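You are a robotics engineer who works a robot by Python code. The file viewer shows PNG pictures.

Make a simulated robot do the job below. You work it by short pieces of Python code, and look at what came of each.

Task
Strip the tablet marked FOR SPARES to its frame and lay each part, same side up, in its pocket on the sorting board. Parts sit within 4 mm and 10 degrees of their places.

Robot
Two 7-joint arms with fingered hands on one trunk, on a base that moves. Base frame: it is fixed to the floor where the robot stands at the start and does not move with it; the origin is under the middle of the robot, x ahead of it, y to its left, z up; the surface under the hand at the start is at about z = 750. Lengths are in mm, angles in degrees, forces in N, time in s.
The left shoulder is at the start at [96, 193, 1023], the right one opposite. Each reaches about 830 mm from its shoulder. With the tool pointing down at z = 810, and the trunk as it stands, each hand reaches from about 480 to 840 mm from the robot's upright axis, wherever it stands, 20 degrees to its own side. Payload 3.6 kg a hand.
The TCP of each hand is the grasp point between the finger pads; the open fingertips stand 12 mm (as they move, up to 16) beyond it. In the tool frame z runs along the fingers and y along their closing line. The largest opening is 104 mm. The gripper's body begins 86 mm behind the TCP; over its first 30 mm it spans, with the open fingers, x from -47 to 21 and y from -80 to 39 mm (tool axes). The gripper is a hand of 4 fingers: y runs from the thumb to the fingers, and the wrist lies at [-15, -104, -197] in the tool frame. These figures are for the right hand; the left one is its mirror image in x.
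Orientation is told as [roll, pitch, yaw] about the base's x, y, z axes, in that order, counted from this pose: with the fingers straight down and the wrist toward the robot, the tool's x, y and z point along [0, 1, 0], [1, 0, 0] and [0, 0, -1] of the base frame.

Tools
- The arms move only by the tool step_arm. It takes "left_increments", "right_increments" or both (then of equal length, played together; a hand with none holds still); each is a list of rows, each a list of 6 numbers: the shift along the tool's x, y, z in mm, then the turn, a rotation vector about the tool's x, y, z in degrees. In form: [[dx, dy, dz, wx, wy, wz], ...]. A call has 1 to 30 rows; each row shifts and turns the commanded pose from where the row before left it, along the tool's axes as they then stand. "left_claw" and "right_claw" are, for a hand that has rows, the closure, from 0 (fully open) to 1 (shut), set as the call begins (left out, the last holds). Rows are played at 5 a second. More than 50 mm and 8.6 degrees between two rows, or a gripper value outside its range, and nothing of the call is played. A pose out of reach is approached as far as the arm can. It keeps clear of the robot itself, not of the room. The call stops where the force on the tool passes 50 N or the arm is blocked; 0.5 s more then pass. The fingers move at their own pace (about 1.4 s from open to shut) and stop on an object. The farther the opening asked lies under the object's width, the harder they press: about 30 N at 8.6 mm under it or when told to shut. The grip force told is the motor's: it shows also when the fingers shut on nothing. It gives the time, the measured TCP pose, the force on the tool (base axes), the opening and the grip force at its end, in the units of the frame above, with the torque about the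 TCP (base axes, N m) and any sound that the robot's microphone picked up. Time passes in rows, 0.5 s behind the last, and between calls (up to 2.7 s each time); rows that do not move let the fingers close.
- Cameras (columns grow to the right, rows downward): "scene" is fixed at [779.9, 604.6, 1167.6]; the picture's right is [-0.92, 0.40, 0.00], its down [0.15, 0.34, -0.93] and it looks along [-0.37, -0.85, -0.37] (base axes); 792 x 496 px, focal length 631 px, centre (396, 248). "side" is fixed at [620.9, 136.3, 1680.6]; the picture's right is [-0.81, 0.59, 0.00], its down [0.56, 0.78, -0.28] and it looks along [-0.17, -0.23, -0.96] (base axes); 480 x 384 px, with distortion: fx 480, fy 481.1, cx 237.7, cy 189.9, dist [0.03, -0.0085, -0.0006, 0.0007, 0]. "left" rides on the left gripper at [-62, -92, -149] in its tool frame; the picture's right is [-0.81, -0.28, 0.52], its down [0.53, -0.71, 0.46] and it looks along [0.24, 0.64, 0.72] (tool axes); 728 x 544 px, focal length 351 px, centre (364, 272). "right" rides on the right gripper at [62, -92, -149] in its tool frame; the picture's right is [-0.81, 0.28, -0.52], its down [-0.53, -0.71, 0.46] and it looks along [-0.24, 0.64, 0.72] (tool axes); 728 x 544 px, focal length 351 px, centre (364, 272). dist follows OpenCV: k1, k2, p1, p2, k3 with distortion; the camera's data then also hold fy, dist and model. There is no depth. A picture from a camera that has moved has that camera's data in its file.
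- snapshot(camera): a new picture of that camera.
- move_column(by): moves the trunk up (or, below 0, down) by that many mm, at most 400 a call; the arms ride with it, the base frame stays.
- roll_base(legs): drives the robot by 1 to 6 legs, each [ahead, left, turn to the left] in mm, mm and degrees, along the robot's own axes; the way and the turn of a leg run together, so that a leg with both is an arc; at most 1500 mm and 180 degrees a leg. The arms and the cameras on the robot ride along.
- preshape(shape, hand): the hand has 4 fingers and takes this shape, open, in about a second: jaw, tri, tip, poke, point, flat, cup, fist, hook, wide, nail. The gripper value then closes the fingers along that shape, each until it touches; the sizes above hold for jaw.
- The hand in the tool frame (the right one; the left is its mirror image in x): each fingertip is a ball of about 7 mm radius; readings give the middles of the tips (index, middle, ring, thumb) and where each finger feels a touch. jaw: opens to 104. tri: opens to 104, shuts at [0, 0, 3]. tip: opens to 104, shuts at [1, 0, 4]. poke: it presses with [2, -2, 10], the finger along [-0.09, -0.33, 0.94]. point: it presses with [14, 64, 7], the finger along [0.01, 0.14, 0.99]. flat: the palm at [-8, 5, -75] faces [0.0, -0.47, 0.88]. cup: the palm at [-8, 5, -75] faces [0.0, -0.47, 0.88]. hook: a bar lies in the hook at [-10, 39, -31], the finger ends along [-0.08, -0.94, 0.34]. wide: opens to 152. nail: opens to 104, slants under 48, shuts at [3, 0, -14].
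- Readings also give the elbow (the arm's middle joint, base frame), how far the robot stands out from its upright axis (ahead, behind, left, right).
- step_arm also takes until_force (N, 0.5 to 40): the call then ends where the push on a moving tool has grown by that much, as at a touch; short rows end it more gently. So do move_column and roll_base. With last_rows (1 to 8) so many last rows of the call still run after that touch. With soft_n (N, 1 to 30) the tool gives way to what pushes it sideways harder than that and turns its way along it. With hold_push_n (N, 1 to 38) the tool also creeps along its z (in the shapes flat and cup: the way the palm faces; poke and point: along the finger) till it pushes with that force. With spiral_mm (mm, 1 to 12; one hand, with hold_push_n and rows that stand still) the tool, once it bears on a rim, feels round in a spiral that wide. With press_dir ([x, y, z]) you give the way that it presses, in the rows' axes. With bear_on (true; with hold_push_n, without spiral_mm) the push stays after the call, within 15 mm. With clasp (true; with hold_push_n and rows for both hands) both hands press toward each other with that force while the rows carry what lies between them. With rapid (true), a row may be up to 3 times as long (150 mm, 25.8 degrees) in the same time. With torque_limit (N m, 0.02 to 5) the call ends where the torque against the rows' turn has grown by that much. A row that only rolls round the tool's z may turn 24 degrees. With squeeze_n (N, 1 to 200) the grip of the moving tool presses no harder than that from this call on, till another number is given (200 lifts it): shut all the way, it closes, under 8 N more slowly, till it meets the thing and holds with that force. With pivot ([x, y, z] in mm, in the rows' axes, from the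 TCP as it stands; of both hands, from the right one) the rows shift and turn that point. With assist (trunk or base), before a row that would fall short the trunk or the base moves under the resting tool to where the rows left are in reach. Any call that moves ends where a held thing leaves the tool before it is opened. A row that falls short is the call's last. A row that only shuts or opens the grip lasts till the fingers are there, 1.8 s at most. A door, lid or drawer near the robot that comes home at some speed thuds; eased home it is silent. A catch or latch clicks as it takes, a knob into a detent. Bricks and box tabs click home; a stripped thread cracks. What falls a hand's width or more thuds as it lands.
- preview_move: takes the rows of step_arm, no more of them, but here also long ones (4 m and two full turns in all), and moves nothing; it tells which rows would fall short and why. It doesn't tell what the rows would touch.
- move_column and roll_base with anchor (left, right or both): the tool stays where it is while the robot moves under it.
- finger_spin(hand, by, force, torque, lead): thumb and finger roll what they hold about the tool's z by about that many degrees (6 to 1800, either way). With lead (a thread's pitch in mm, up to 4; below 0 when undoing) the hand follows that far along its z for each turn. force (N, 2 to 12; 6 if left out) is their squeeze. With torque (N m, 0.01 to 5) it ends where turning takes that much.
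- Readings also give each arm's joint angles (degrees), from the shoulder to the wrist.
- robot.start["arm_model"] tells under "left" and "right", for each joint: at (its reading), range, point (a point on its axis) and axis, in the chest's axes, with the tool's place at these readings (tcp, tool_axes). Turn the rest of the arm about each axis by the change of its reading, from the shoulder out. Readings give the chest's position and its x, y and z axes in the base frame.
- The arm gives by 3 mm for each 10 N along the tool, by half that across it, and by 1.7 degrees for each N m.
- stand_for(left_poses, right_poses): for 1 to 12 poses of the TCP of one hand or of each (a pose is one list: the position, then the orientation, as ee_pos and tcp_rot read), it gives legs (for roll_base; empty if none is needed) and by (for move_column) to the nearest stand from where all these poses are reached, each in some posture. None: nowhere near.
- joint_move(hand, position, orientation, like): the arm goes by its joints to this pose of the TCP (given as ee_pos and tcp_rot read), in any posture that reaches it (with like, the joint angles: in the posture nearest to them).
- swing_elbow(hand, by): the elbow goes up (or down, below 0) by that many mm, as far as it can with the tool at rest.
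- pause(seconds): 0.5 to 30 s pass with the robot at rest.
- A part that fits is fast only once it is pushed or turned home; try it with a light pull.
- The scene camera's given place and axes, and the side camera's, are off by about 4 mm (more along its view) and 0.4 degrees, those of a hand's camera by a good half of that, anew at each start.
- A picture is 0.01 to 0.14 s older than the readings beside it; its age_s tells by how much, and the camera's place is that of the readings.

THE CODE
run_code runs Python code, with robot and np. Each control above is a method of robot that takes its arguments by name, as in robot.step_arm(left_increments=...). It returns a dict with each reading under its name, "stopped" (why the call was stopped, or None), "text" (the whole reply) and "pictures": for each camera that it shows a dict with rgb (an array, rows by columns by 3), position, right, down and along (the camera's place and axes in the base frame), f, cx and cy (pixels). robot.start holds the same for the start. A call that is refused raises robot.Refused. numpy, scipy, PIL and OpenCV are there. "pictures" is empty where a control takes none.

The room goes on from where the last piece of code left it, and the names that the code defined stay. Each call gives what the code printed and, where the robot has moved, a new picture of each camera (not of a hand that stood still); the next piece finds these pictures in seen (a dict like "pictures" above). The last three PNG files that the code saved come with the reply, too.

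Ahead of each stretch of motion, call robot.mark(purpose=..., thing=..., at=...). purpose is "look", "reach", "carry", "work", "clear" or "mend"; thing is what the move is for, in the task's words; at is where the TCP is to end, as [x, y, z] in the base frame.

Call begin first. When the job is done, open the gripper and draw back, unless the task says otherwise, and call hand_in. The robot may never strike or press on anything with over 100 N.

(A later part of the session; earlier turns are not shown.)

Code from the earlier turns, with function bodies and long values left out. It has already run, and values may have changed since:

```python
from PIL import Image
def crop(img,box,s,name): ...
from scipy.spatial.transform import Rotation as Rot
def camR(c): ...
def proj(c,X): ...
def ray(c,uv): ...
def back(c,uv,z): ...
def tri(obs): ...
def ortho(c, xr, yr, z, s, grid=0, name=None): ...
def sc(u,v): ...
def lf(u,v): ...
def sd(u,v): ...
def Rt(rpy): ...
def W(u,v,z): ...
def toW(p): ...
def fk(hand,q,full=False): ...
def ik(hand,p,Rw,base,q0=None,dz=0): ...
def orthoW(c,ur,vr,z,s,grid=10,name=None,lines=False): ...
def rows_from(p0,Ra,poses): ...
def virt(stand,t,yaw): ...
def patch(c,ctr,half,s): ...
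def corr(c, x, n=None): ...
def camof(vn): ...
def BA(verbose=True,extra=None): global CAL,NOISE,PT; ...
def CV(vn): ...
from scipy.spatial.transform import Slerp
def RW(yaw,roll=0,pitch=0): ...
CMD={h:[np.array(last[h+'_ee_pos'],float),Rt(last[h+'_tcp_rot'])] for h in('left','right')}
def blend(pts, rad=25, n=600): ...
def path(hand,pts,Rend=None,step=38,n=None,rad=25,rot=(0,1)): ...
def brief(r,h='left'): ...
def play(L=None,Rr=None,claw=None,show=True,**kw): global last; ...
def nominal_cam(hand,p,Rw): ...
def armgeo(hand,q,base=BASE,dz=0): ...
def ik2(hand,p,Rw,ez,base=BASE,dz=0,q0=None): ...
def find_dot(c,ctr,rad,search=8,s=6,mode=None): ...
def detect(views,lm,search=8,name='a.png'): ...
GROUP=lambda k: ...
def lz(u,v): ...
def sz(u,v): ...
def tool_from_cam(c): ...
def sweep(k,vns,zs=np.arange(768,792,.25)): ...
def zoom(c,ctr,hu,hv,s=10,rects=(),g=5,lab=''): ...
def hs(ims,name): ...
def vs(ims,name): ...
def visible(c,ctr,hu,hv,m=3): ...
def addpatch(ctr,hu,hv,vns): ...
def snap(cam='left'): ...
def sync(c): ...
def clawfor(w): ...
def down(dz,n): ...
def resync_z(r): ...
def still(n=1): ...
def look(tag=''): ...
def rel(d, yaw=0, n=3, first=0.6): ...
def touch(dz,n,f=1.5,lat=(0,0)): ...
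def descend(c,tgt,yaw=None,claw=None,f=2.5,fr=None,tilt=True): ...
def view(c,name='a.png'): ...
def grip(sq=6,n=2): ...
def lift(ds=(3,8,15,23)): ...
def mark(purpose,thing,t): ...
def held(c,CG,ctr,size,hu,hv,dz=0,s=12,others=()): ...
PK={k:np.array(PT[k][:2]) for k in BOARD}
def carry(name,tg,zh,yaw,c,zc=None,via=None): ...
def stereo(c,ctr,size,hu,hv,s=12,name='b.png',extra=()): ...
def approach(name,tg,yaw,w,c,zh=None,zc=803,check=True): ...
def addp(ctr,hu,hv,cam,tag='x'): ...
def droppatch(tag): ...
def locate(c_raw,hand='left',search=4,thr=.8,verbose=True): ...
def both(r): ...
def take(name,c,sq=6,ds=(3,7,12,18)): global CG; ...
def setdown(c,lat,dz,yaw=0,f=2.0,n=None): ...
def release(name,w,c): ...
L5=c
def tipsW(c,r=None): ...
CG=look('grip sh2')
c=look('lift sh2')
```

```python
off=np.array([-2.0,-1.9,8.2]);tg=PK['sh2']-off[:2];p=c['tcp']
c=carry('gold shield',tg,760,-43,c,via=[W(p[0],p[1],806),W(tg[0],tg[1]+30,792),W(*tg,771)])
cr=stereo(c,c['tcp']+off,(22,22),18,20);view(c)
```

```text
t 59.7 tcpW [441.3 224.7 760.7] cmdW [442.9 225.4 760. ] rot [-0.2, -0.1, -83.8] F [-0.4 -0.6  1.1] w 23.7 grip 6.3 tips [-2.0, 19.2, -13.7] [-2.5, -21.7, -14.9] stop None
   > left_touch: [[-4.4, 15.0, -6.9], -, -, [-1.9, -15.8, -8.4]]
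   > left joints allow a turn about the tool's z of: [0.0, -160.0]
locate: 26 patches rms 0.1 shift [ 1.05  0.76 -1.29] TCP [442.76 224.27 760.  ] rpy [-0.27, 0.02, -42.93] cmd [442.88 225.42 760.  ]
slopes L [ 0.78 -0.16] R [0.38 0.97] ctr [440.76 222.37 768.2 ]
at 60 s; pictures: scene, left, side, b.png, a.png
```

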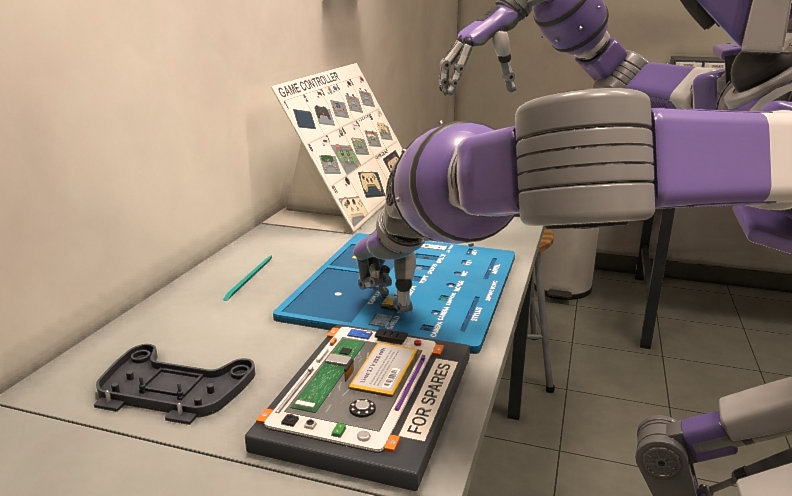

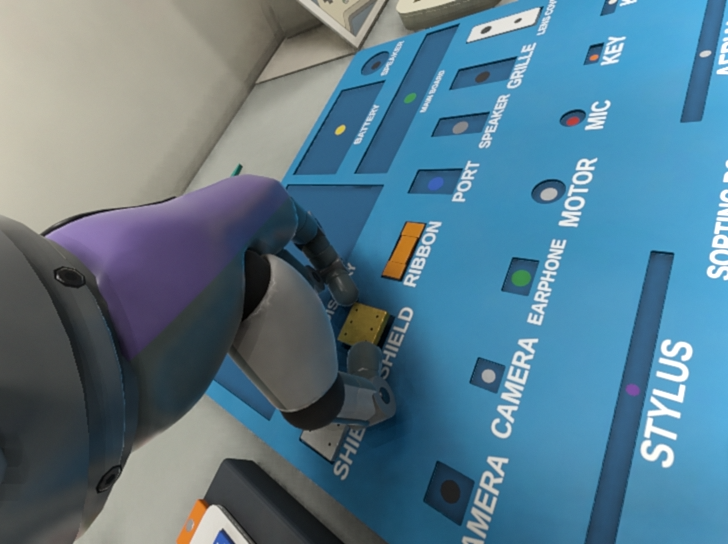

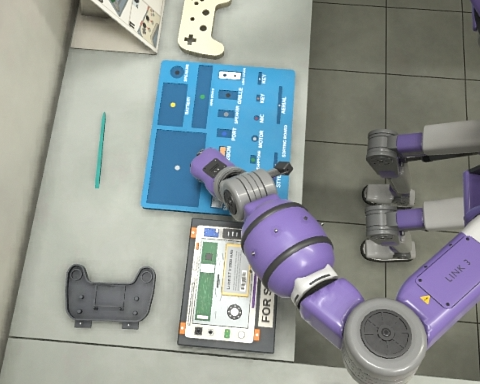

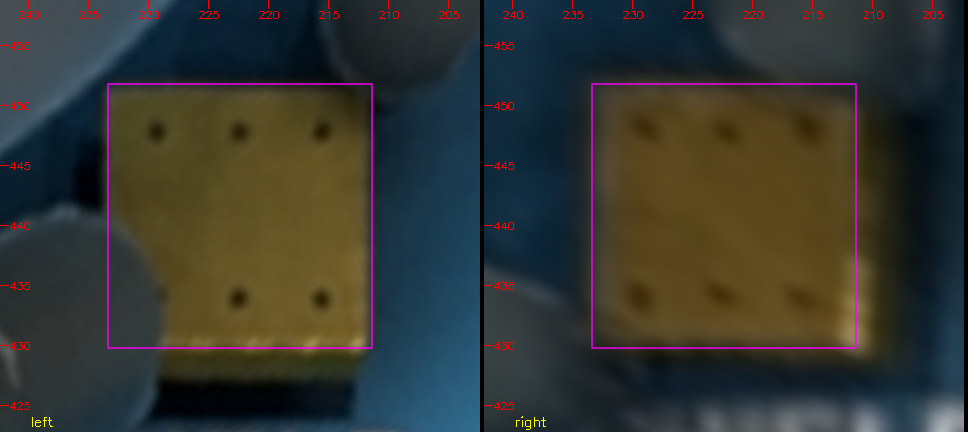

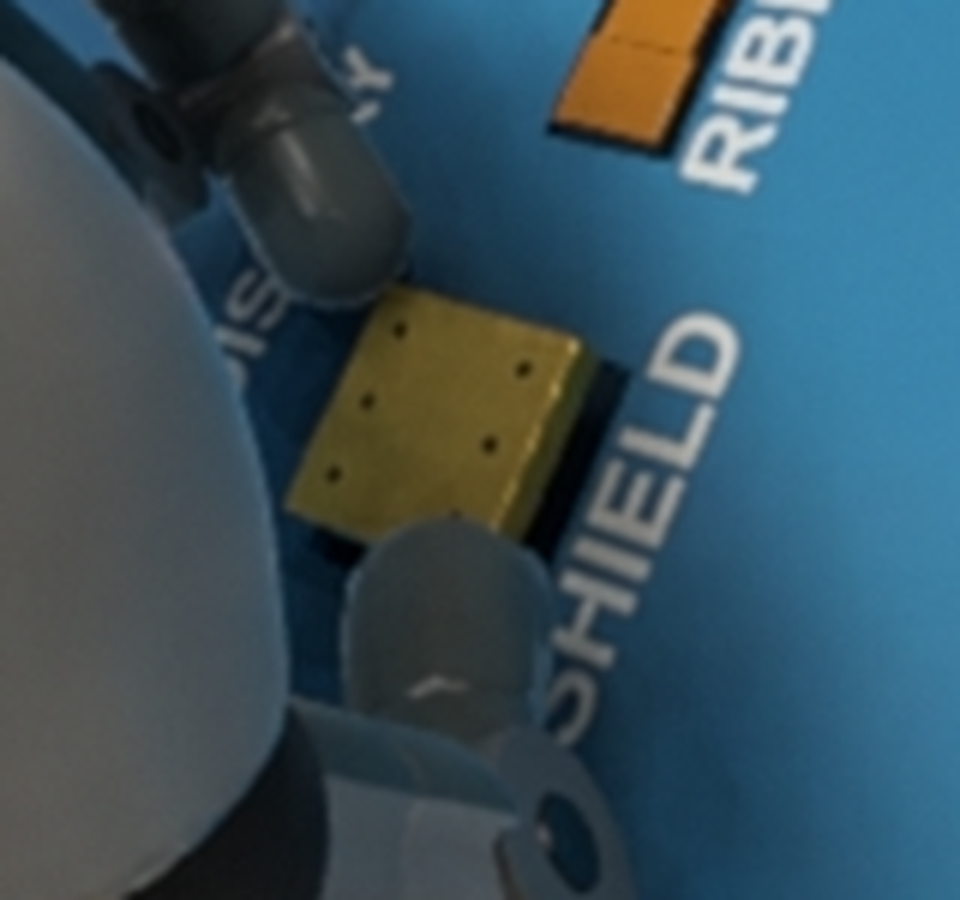

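```python
def place(name,key,c,off,w,ztcp=754.4,yaw=0,tol=.9,gain=.88,f=2.0):
    e=PK[key]-(c['tcp']+off)[:2]
    c=setdown(c,gain*e,c['tcp'][2]-ztcp+.4,yaw,f);e=(c['tcp']+off)[:2]-PK[key];print('err',e.round(2))
    if np.abs(e).max()<tol and c['tcp'][2]<ztcp+1.1: c=release(name,w,c)
    else: print('NOT RELEASED')
    return c
c=place('gold shield','sh2',c,off,32)
cr=stereo(c,(*PK['sh2'],762.3),(22,22),18,20)
```

```text
t 61.8 tcpW [443.2 226.2 754.4] cmdW [443.  226.4 754. ] rot [-0.2, -0.1, -83.8] F [-0.3  0.4  0. ] w 23.7 grip 5.4 tips [-2.0, 19.2, -13.7] [-2.5, -21.7, -14.9] stop stopped in row 8 (left hand): the force on the tool changed by as much as was asked; the commanded pose now lies on the row's line, as far along as the tool got
   > left_touch: [[-3.5, 14.0, -7.5], -, -, [-1.9, -15.9, -8.0]]
   > left joints allow a turn about the tool's z of: [0.0, -160.0]
   > stopped in row 8 (left hand): the force on the tool changed by as much as was asked; the commanded pose now lies on the row's line, as far along as the tool got
locate: 24 patches rms 0.1 shift [ 1.06  1.04 -0.69] TCP [443.19 225.91 754.98] rpy [-0.33, -0.01, -42.89] cmd [442.99 226.43 754.  ]
err [0.31 0.49]
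t 62.8 tcpW [443.2 226.1 754.4] cmdW [443.  226.4 754. ] rot [-0.2, -0.1, -83.8] F [-0.2  0.6  0.7] w 30.9 grip 0.0 tips [-2.0, 23.4, -13.4] [-1.8, -24.5, -15.0] stop None
   > left_mean force: [0.07, 0.22, 0.25]
   > left joints allow a turn about the tool's z of: [0.0, -160.0]
locate: 23 patches rms 0.1 shift [ 1.08  1.09 -0.62] TCP [443.2  225.84 754.95] rpy [-0.32, 0.01, -42.91] cmd [442.99 226.43 754.  ]
slopes L [ 0.77 -0.16] R [0.38 0.95] ctr [440.88 223.52 762.3 ]
at 63 s; pictures: scene, left, side, b.png
```

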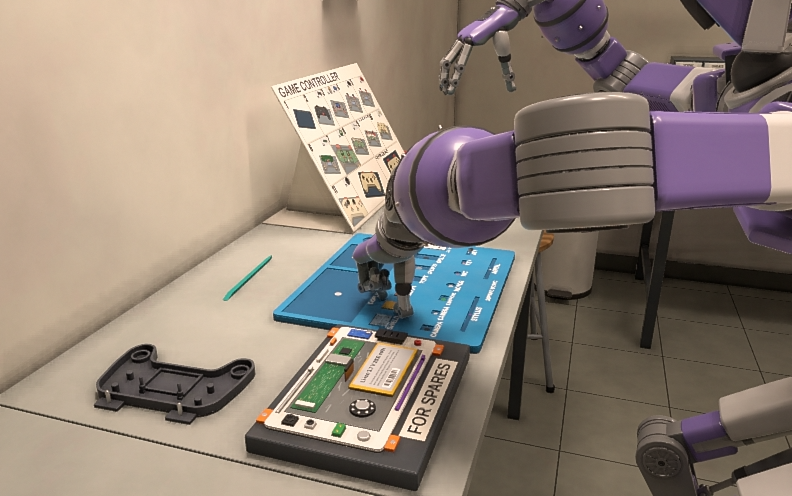

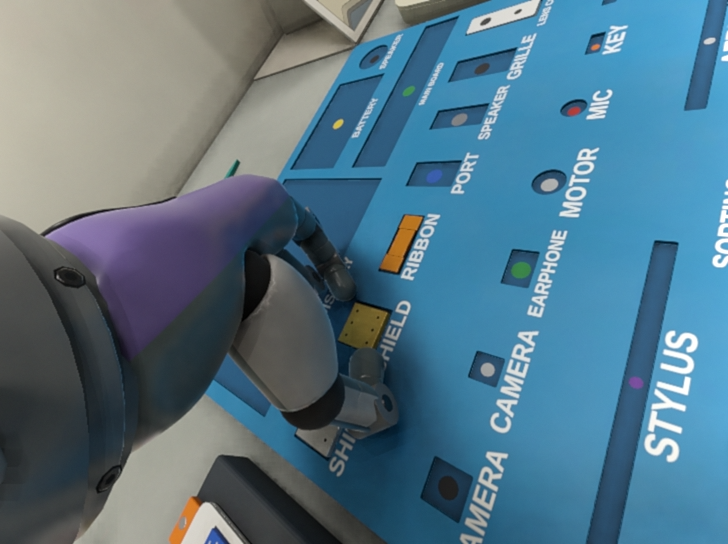

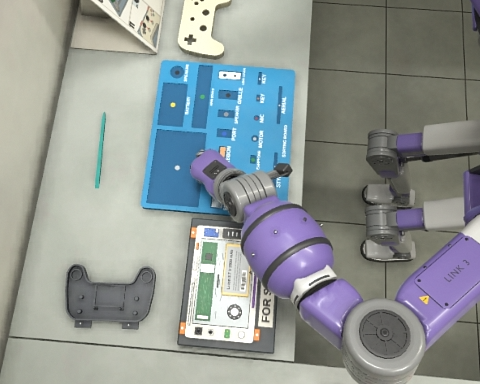

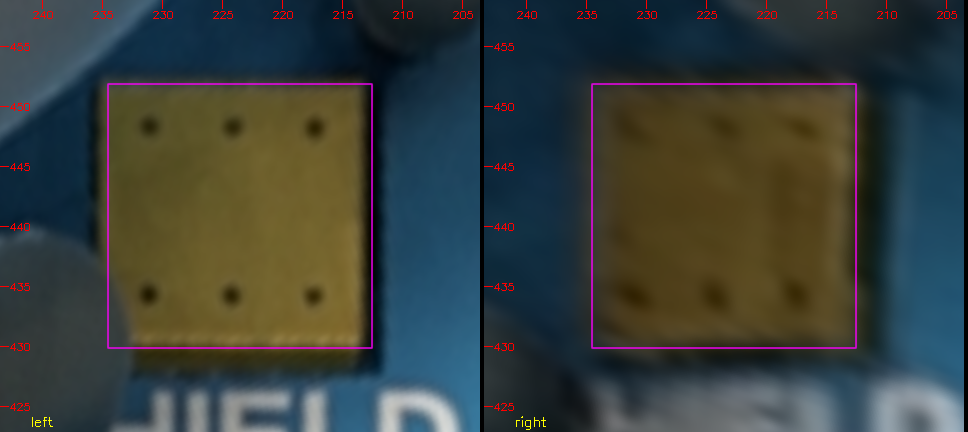

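```python
rows=rows_from(*CMD['left'],[(W(495.5,23.7,790),RW(-90)),(W(495.5,23.7,754),RW(-90))]);print(robot.preview_move(left_increments=rows)['text'].split('\n')[0])
droppatch('main')
tg=(445.7,405.9,773.0)
c=approach('main board',tg,-90,17,c,zh=783,zc=801);view(c)
r=descend(c,tg,-90,f=2.0);c=look('at main');view(c);print(tipsW(c))
```

```text
every row is in reach
t 65.3 tcpW [448.6 405.6 784.3] cmdW [445.7 405.9 783. ] rot [0.0, 0.2, -131.2] F [ 0.1  0.5 -0.2] w 16.0 grip 0.1 tips [-3.0, 16.6, -13.4] [-2.4, -15.8, -15.2] stop None
   > left joints allow a turn about the tool's z of: [90.0, -250.0]
[130.0, 56.1, -102.9, 67.5, 132.8, -76.4, -86.5] [ 177.  539. 1027.]
locate: 36 patches rms 0.08 shift [ 1.53 -0.39  0.07] TCP [448.69 406.05 784.42] rpy [-0.08, 0.23, -90.26] cmd [445.7 405.9 783. ]
t 67.1 tcpW [445.3 405.9 773. ] cmdW [442.7 405.7 771.6] rot [0.1, -0.2, -130.7] F [-0.9  0.4  0.4] w 17.3 grip 0.1 tips [-2.8, 16.1, -13.7] [-2.4, -15.8, -15.2] stop stopped in row 6 (left hand): the force on the tool changed by as much as was asked; the commanded pose now lies on the row's line, as far along as the tool got
   > left_touch: [[-5.1, 18.9, -6.9], -, -, -]
   > left joints allow a turn about the tool's z of: [100.0, -230.0]
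   > stopped in row 6 (left hand): the force on the tool changed by as much as was asked; the commanded pose now lies on the row's line, as far along as the tool got
locate: 35 patches rms 0.07 shift [ 0.66  0.41 -0.71] TCP [444.08 406.4  773.79] rpy [-0.0, -0.19, -89.76] cmd [442.71 405.75 771.58]
[array([441.3, 390.3, 787.5]), array([441.6, 422.2, 788.9])]
at 67 s; pictures: scene, left, side, a.png
```

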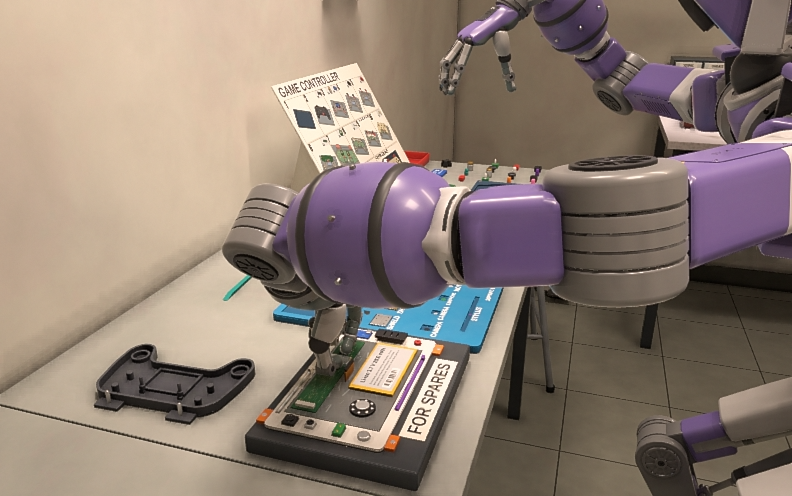

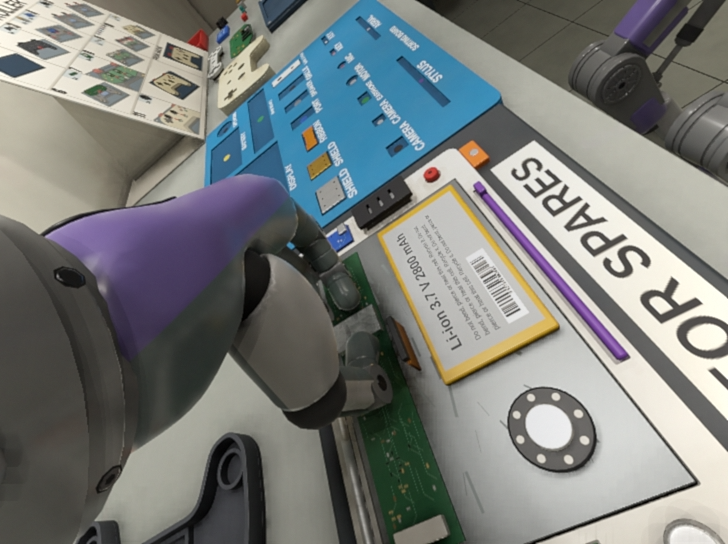

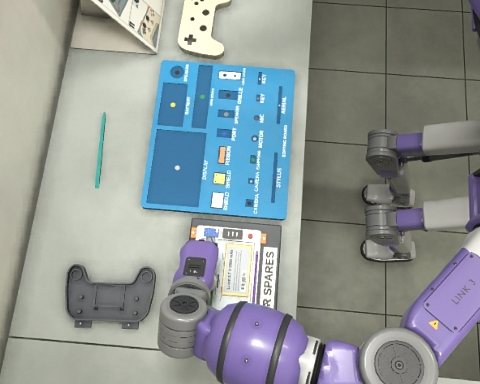

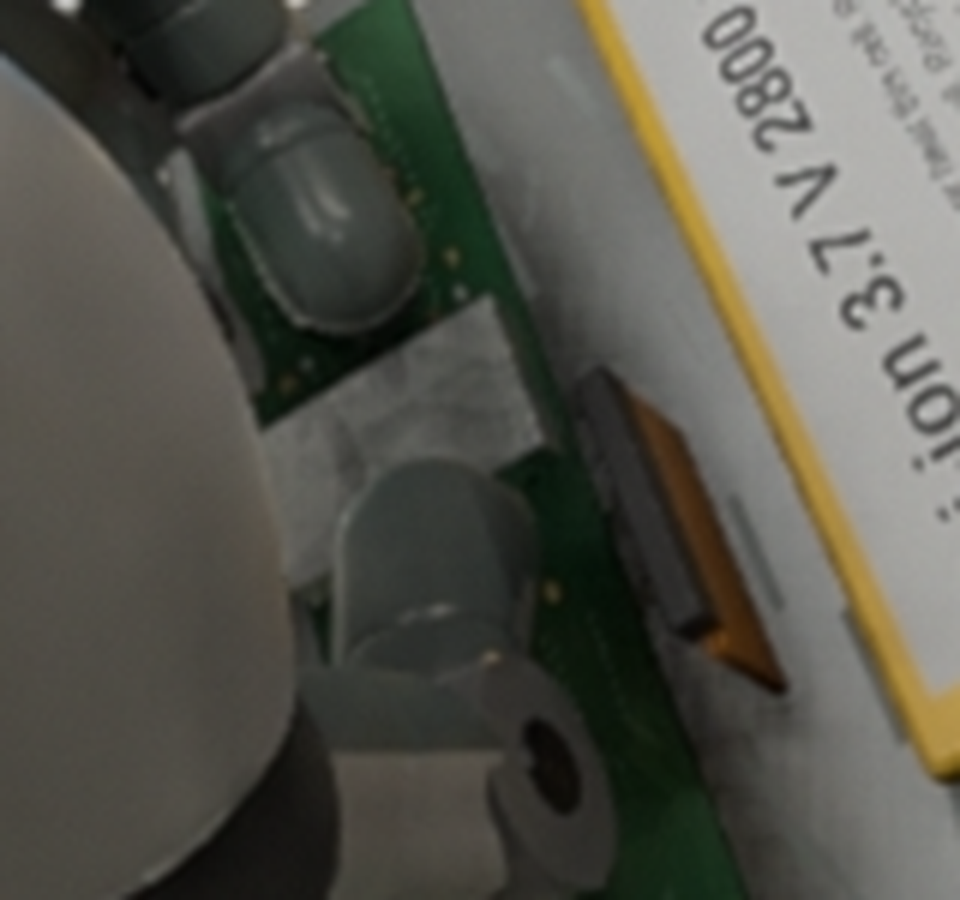

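```python
c=take('main board',c,sq=9,ds=(2,4,6,7.5));view(c)
o=np.array((445,428.4,778.4))+c['tcp']-CG['tcp'];print(o)
vs([zoom(x,o,22,80,7,[(o[0],o[1],28,144)]) for x in (c,corr(snap('scene'),CAL['scene']))],'b.png');
```

```text
t 68.2 tcpW [442.6 405.1 774.7] cmdW [442.7 405.7 771.6] rot [-0.1, -0.2, -130.7] F [-0.7 -2.7  2. ] w 10.3 grip 9.4 tips [-2.9, 12.0, -12.4] [-2.8, -15.3, -15.3] stop None
   > left_mean force: [-0.83, -0.25, 1.52]
   > left_touch: [[-0.1, 8.9, -7.3], -, -, [1.0, -9.1, -7.3]]
   > left joints allow a turn about the tool's z of: [100.0, -230.0]
locate: 34 patches rms 0.07 shift [ 0.8   0.87 -0.38] TCP [443.87 405.65 774.23] rpy [-0.05, -0.23, -89.8] cmd [442.71 405.75 771.58]
t 69.3 tcpW [443.4 406.3 781. ] cmdW [442.7 405.7 779.1] rot [0.1, -0.3, -130.7] F [ 0.  -0.6 -1.1] w 10.3 grip 9.1 tips [-2.9, 12.0, -12.4] [-2.8, -15.3, -15.3] stop None
   > left_touch: [[1.6, 7.3, -7.5], -, -, [1.1, -9.0, -7.6]]
   > left joints allow a turn about the tool's z of: [100.0, -230.0]
   > heard: pop
locate: 37 patches rms 0.07 shift [ 1.    0.91 -1.2 ] TCP [443.4  406.15 780.93] rpy [-0.06, -0.18, -89.74] cmd [442.71 405.75 779.08]
[444.53375198 428.90151852 785.0986494 ]
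at 69 s; pictures: scene, left, side, a.png, b.png
```

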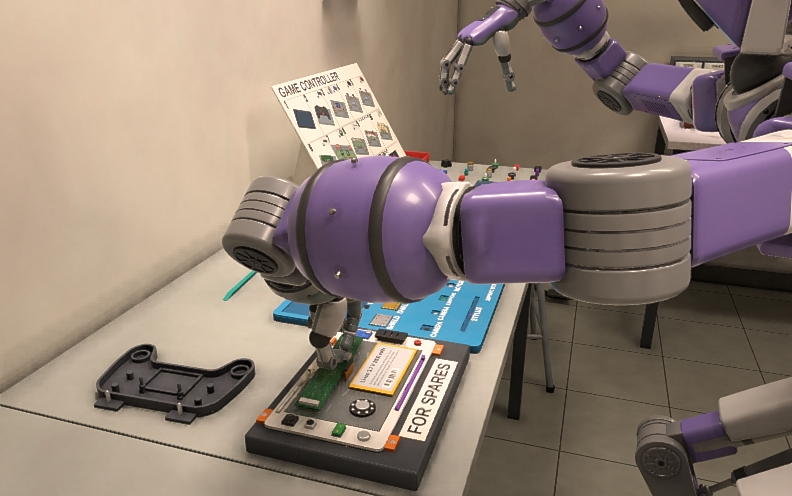

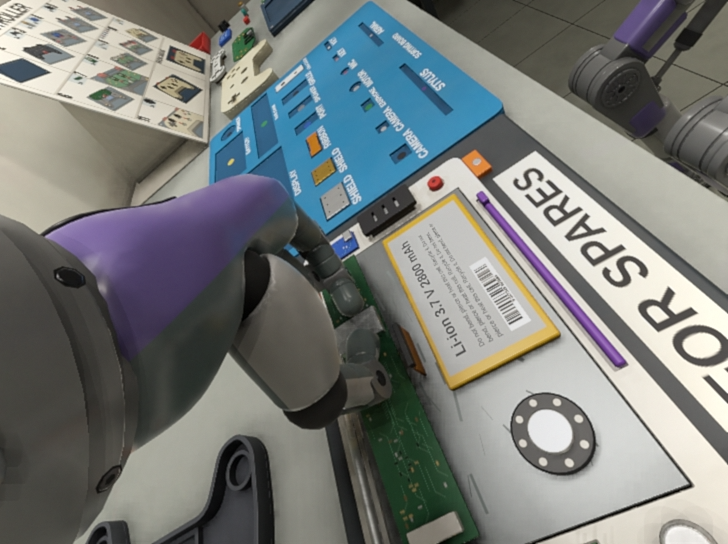

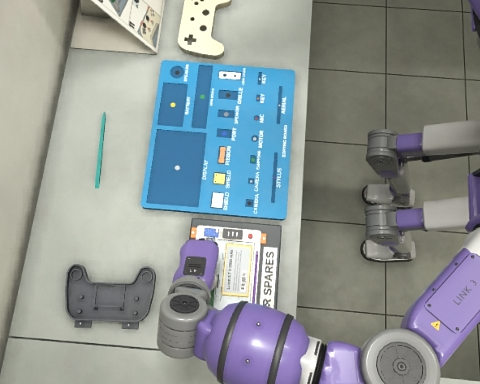

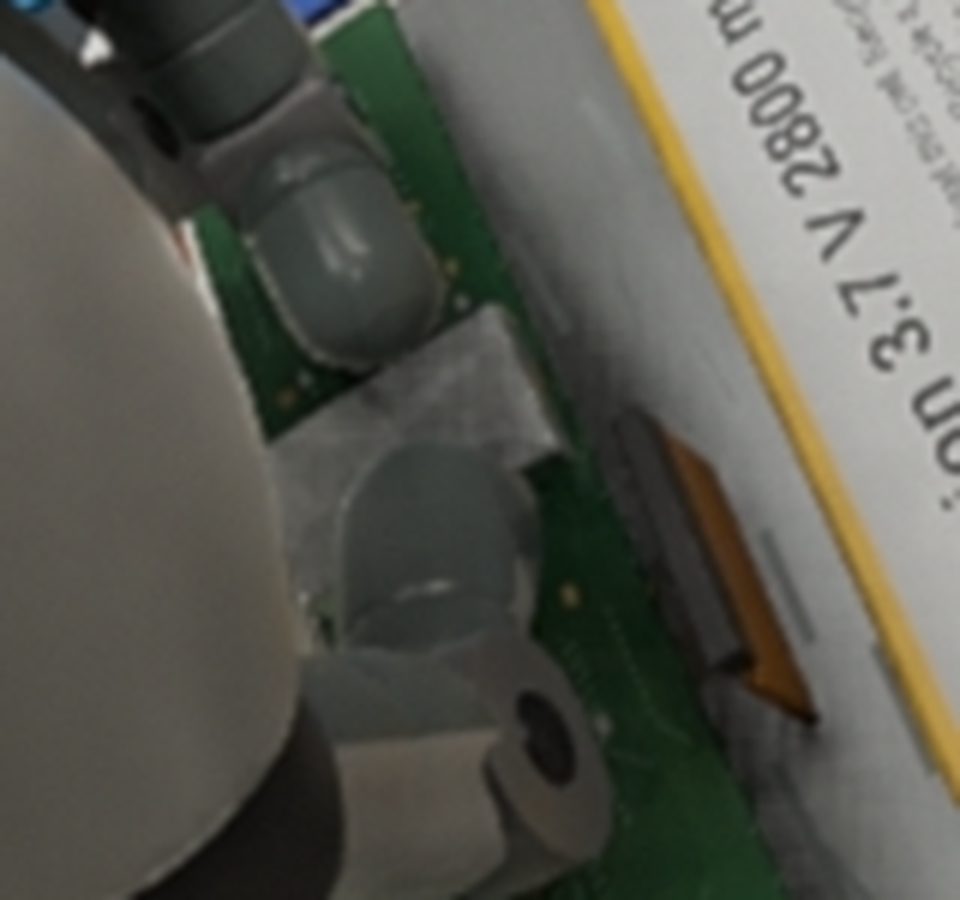

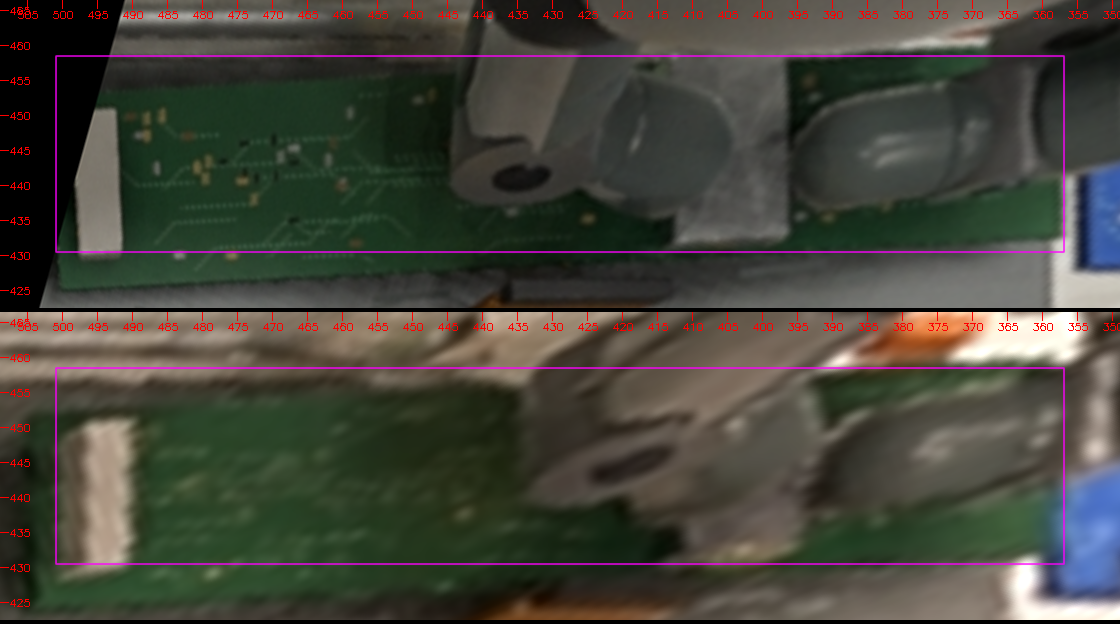

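```python
def path(hand,pts,Rend=None,step=38,n=None,rad=25,rot=(0,1)):
    p0,Ra=CMD[hand];Rend=Ra if Rend is None else Rend
    poly=blend([p0]+list(pts),rad);s=np.r_[0,np.cumsum(np.linalg.norm(np.diff(poly,axis=0),axis=1))]
    ang=np.degrees(Rot.from_matrix(Ra.T@Rend).magnitude());sl=Slerp([0,1],Rot.from_matrix([Ra,Rend]))
    m=n or 2
    while True:
        i=np.arange(m)+.5
        vel=np.minimum(1,np.minimum(i/2.5,((m-i)/4.5)**1.6));e=np.r_[0,np.cumsum(vel)]/vel.sum()
        er=np.clip((e-rot[0])/(rot[1]-rot[0]),0,1)
        if n or (np.diff(e).max()*s[-1]<=step and np.diff(er).max()*ang<=8.2): break
        m+=1
    return [(np.array([np.interp(x*s[-1],s,poly[:,k]) for k in range(3)]),sl(y).as_matrix()) for x,y in zip(e[1:],er[1:])]
off=np.array([1.1,23.0,3.7]);tg=PK['main']-off[:2];p=c['tcp']
c=carry('main board',tg,766,-92.2,c,via=[W(p[0],p[1],812),W(tg[0],tg[1]+40,800),W(*tg,778)])
cr=stereo(c,c['tcp']+off+[0,0,-1],(28,144),22,82,s=7.5);view(c)
```

```text
t 72.9 tcpW [493.2  22.2 766.8] cmdW [493.7  22.7 766. ] rot [0.2, 0.5, -133.6] F [1.  0.2 0.6] w 10.4 grip 8.5 tips [-2.9, 12.0, -12.4] [-2.8, -15.3, -15.3] stop None
   > left_touch: [[0.6, 6.7, -7.4], -, -, [0.8, -8.9, -7.1]]
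   > left joints allow a turn about the tool's z of: [20.0, -40.0]
locate: 12 patches rms 0.2 shift [ 0.67  1.37 -1.48] TCP [492.83  22.63 765.34] rpy [0.08, 0.42, -92.62] cmd [493.66  22.68 766.  ]
slopes L [ 0.4  -0.51] R [0.52 0.52] ctr [493.93  45.63 768.04]
at 73 s; pictures: scene, left, side, b.png, a.png
```

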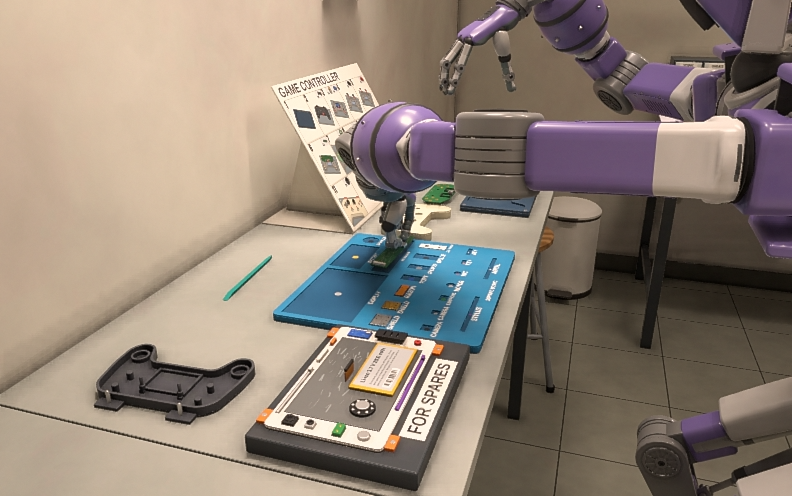

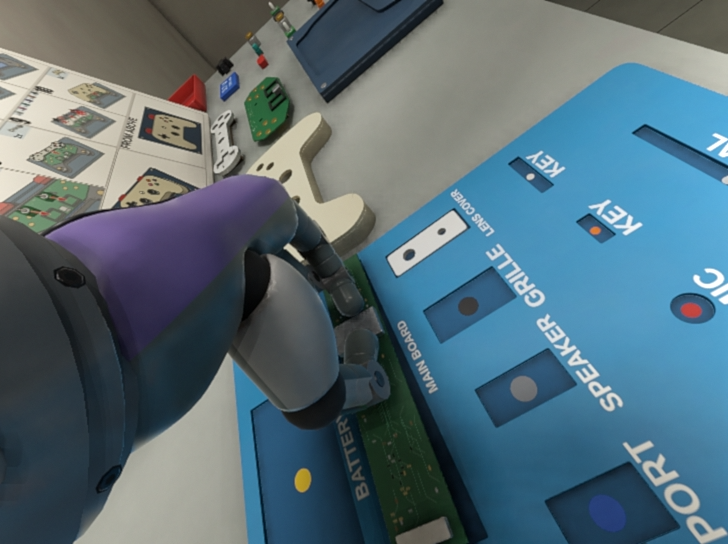

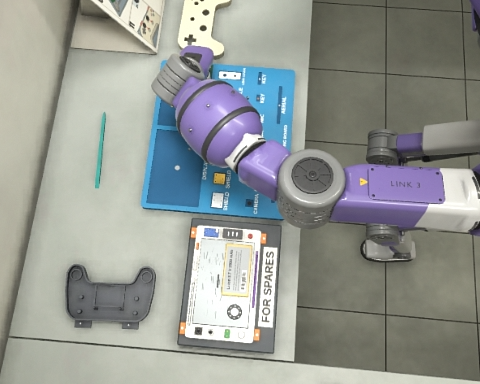

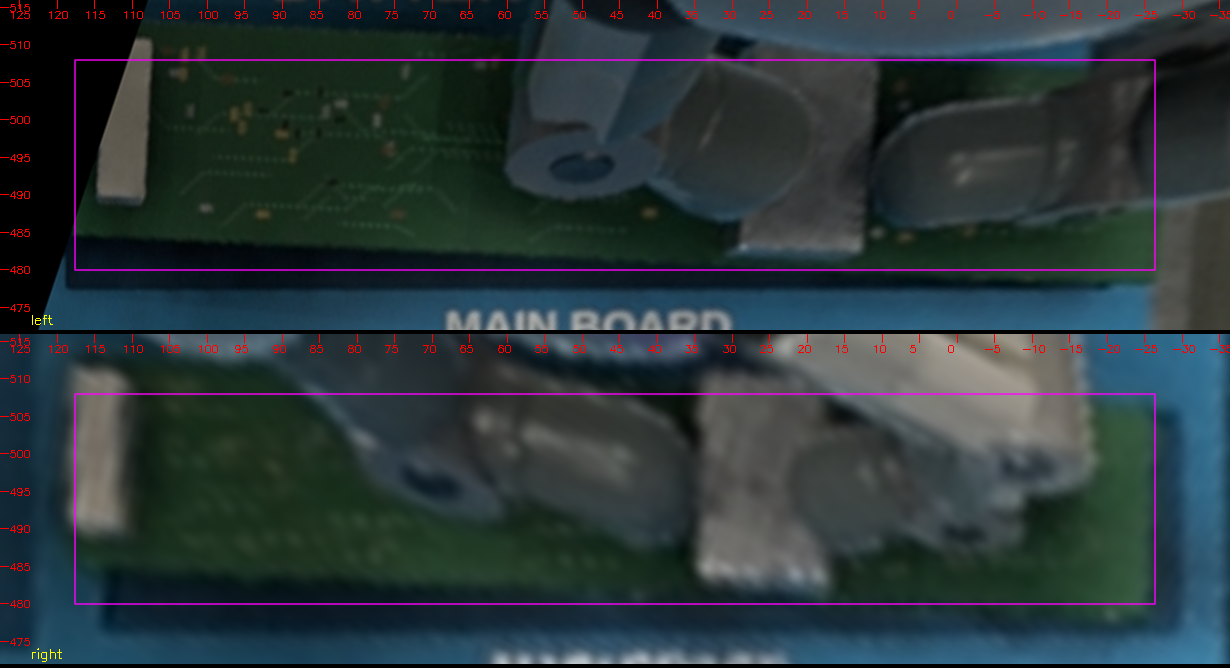

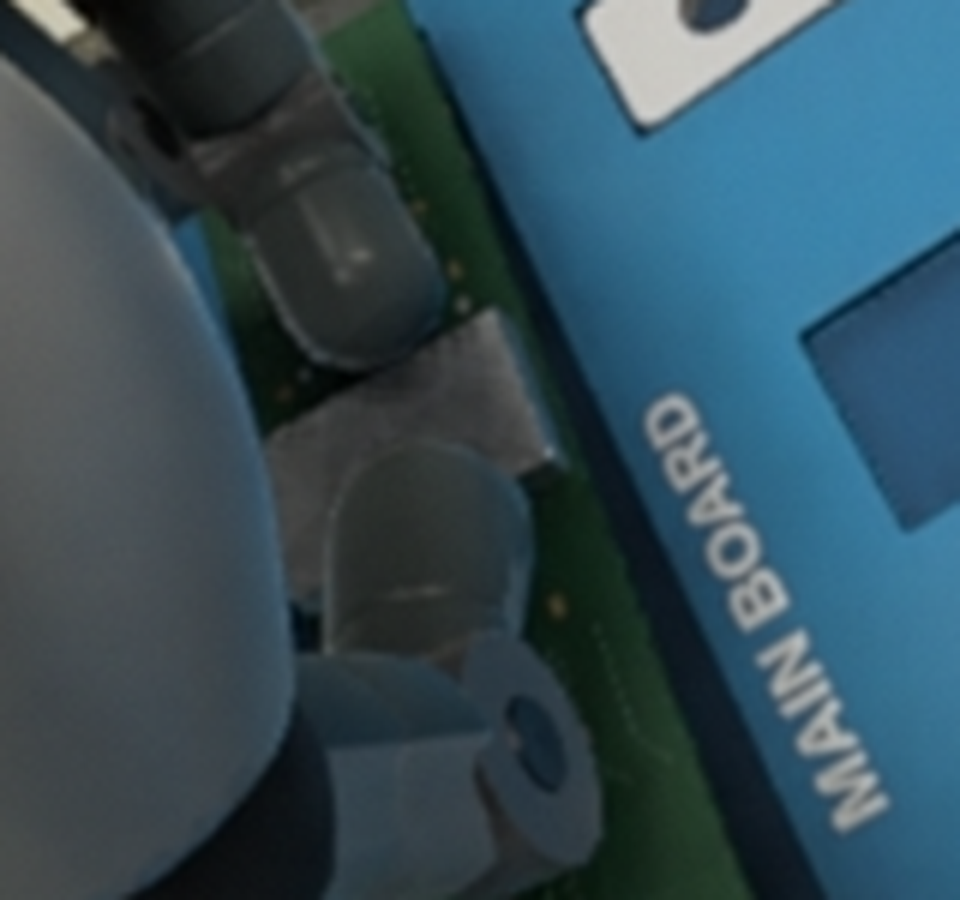

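```python
off=np.array([.76,22.96,4.6])
r=play(rel((1.1,.1,-6.2),2.55,4,first=.7));c=look('low main');print('err',(c['tcp']+off)[:2]-PK['main'])
cr=stereo(c,(*PK['main'],c['tcp'][2]+off[2]),(28,144),22,82,s=7.5)
```

```text
t 74.0 tcpW [493.5  22.1 759.3] cmdW [494.8  22.8 759.8] rot [0.2, 0.4, -131.2] F [ 0.2 -0.6 -1. ] w 10.4 grip 9.7 tips [-2.9, 12.0, -12.4] [-2.8, -15.3, -15.3] stop None
   > left_touch: [[1.2, 7.0, -7.6], -, -, [1.5, -8.7, -7.1]]
   > left joints allow a turn about the tool's z of: [20.0, -40.0]
locate: 11 patches rms 0.1 shift [ 1.72  0.42 -1.13] TCP [493.86  22.7  758.9 ] rpy [0.08, 0.41, -90.21] cmd [494.76  22.78 759.8 ]
err [-0.14391144 -0.0193361 ]
slopes L [ 0.43 -0.5 ] R [0.51 0.51] ctr [494.76  45.68 763.5 ]
at 74 s; pictures: scene, left, side, b.png
```

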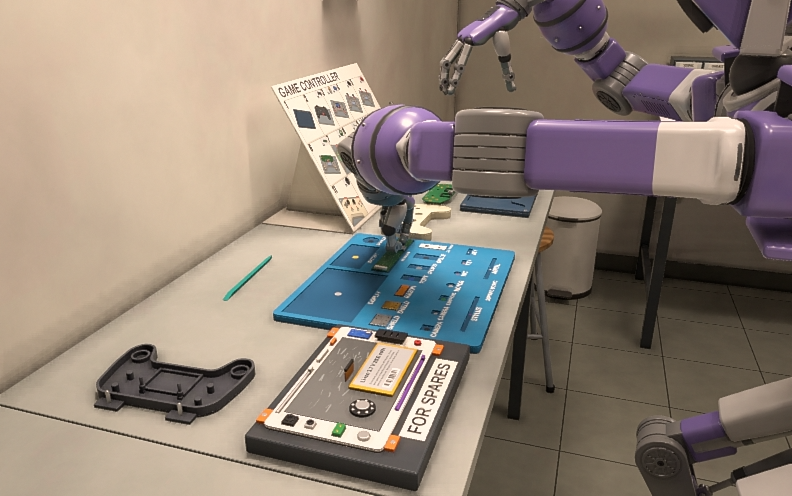

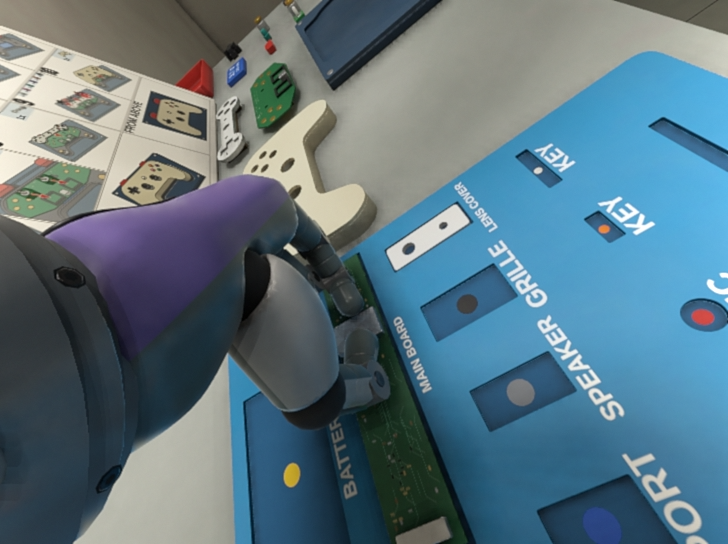

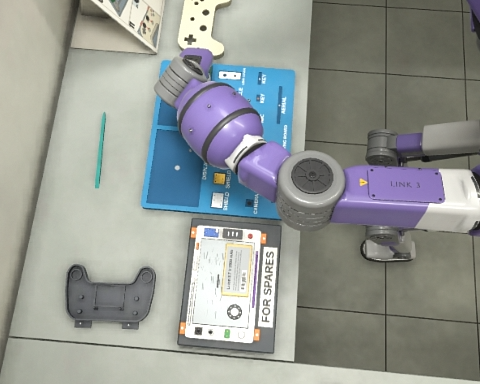

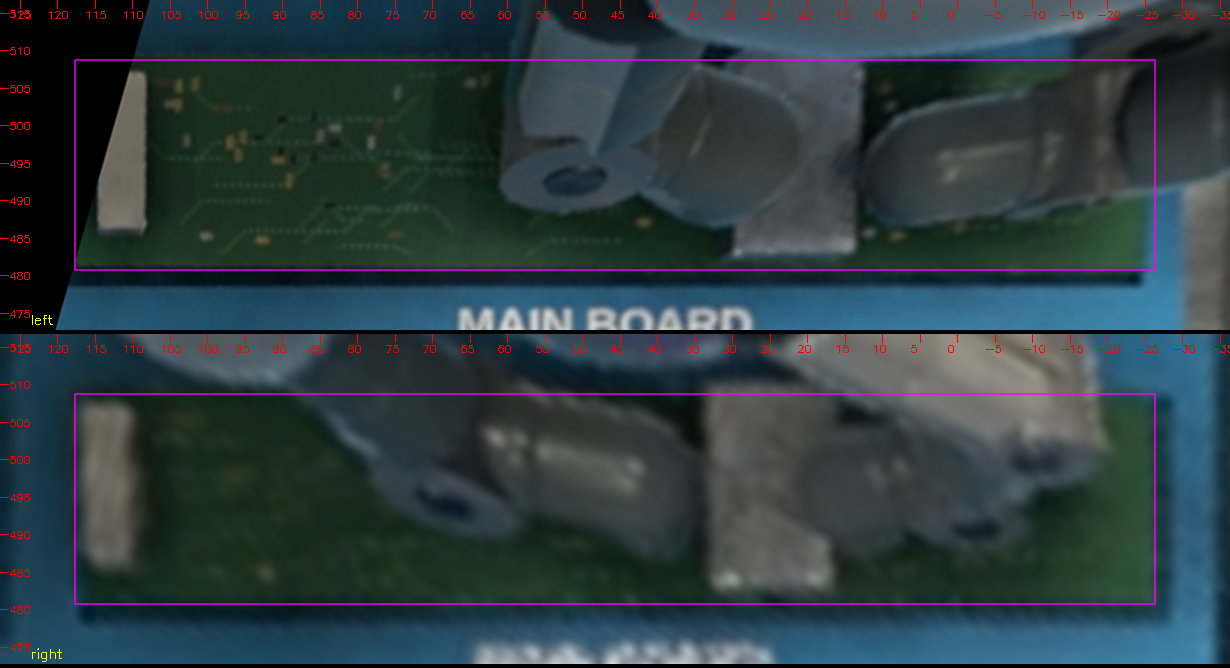

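```python
off=np.array([1.0,23.4,4.6])
c=place('main board','main',c,off,18,ztcp=754.7,yaw=.1)
cr=stereo(c,(*PK['main'],759.6),(28,144),22,82,s=7.5)
```

```text
t 75.5 tcpW [493.4  23.2 756.3] cmdW [494.7  22.4 755.2] rot [0.2, 0.4, -130.6] F [-0.6 -0.   0.7] w 10.4 grip 9.0 tips [-2.9, 12.0, -12.4] [-2.8, -15.3, -15.3] stop None
   > left_touch: [[-0.8, 8.3, -7.2], -, -, [1.4, -8.5, -7.9]]
   > left joints allow a turn about the tool's z of: [20.0, -40.0]
locate: 11 patches rms 0.12 shift [ 0.41  0.62 -0.77] TCP [493.92  23.05 755.56] rpy [0.14, 0.33, -89.7] cmd [494.68  22.41 755.2 ]
err [0.16 0.77]
t 76.6 tcpW [493.3  22.6 755.4] cmdW [494.7  22.4 755.2] rot [0.2, 0.4, -130.6] F [ 0.4 -0.   1.1] w 17.8 grip 0.1 tips [-3.4, 15.3, -13.9] [-3.6, -16.2, -15.2] stop None
   > left_mean force: [0.11, -0.15, 1.1]
   > left_touch: [[-3.9, 18.2, -7.3], -, -, -]
   > left joints allow a turn about the tool's z of: [20.0, -40.0]
locate: 11 patches rms 0.12 shift [ 0.36  0.61 -0.76] TCP [493.73  23.2  754.98] rpy [0.12, 0.36, -89.71] cmd [494.68  22.41 755.2 ]
slopes L [ 0.44 -0.5 ] R [0.51 0.51] ctr [494.76  45.68 759.6 ]
at 77 s; pictures: scene, left, side, b.png
```

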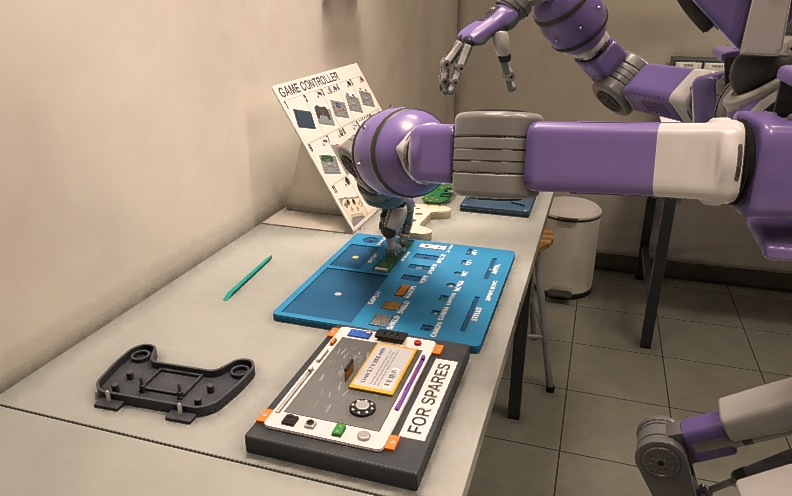

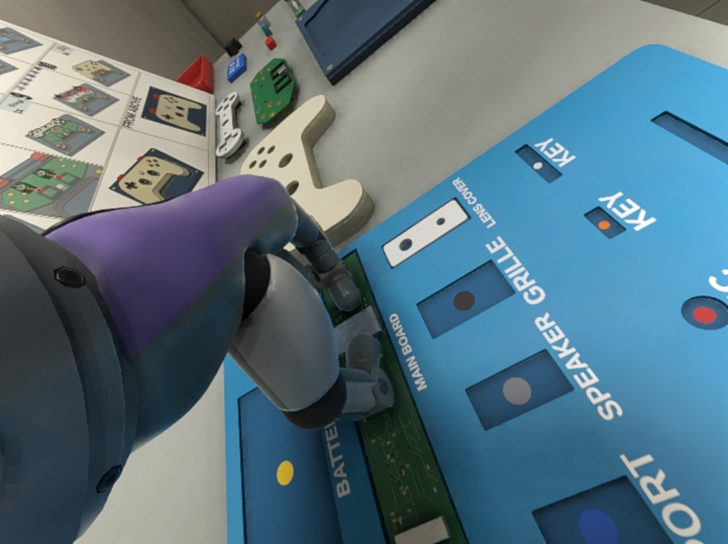

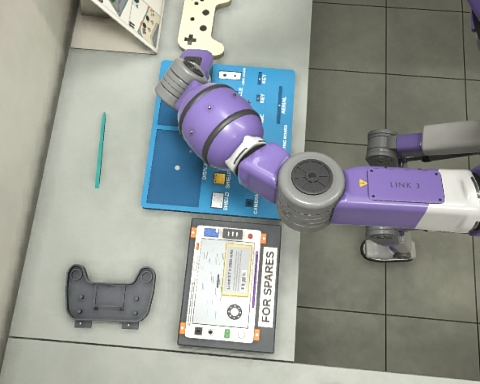

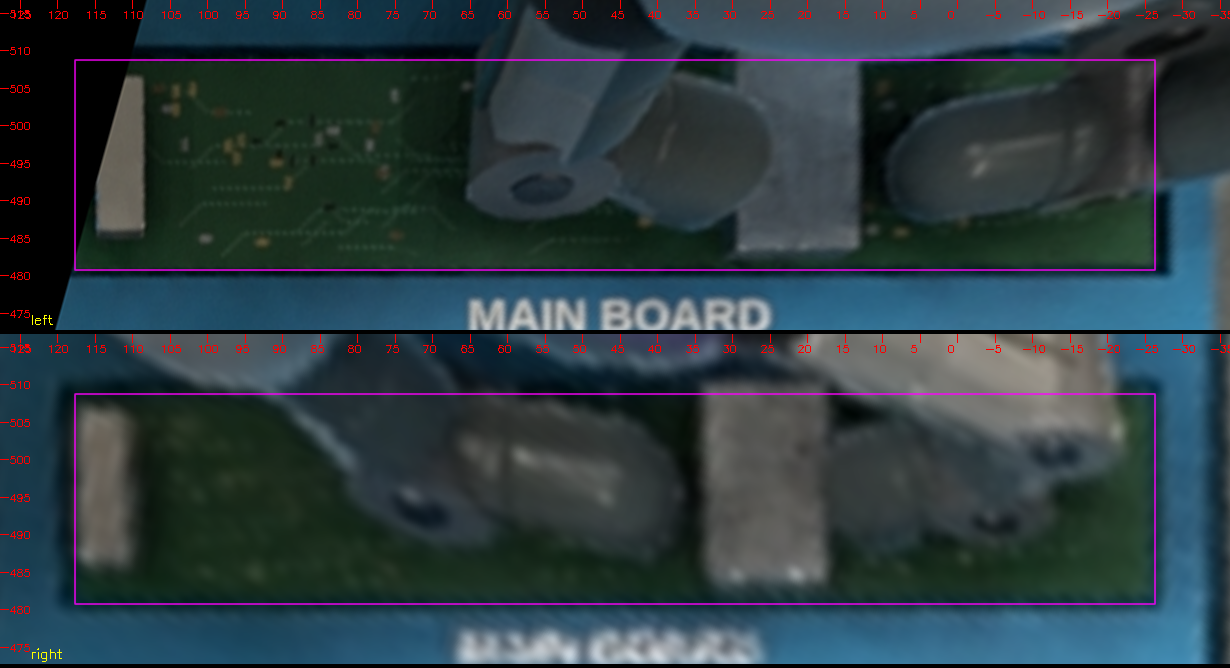

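```python
def tcp_for(ctr,yaw,z,x=-2.0,y=-.8):
    Rw=RW(yaw);p=W(ctr[0],ctr[1],0)-Rw@np.array([x,y,0]);return (*toW(p)[:2],z)
L6=c
addp((445,350.3,776.5),6,5,L5,'frameR') if False else None
tg=tcp_for((387.9,480.45),-20,770.9)
c=approach('round speaker',tg,-20,30,c,zh=782,zc=802)
r=descend(c,tg,-20,f=2.0);c=look('at spk');view(c);print(tg,tipsW(c))
```

```text
t 80.4 tcpW [388.3 481.2 780. ] cmdW [389.3 482.1 782. ] rot [-0.1, -0.1, -61.2] F [-0.6  0.7  0.8] w 30.2 grip 0.1 tips [-2.3, 22.9, -13.0] [-2.3, -22.7, -15.8] stop None
   > left joints allow a turn about the tool's z of: [170.0, -160.0]
[144.9, 88.5, -115.5, 108.7, 87.5, -45.5, 0.8] [  20.  605. 1016.]
locate: 27 patches rms 0.08 shift [-0.09  1.55 -0.09] TCP [389.23 481.13 780.64] rpy [-0.06, -0.12, -20.19] cmd [389.34 482.06 782.  ]
t 81.9 tcpW [389.4 482.3 771. ] cmdW [389.4 483.  772.3] rot [0.0, -0.1, -60.7] F [ 0.3 -0.2  0.7] w 30.2 grip 0.1 tips [-1.6, 23.3, -14.3] [-2.3, -22.7, -15.8] stop None
   > left_touch: [[-6.5, 18.9, -6.5], -, -, -]
   > left joints allow a turn about the tool's z of: [170.0, -160.0]
locate: 25 patches rms 0.09 shift [-0.41  1.07 -0.57] TCP [389.53 482.4  771.22] rpy [-0.03, -0.13, -19.72] cmd [389.45 482.98 772.26]
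(np.float64(389.33579438328), np.float64(482.05576912691123), 770.9) [array([410.9, 473. , 785.6]), array([367.4, 487.9, 787. ])]
at 82 s; pictures: scene, left, side, a.png
```

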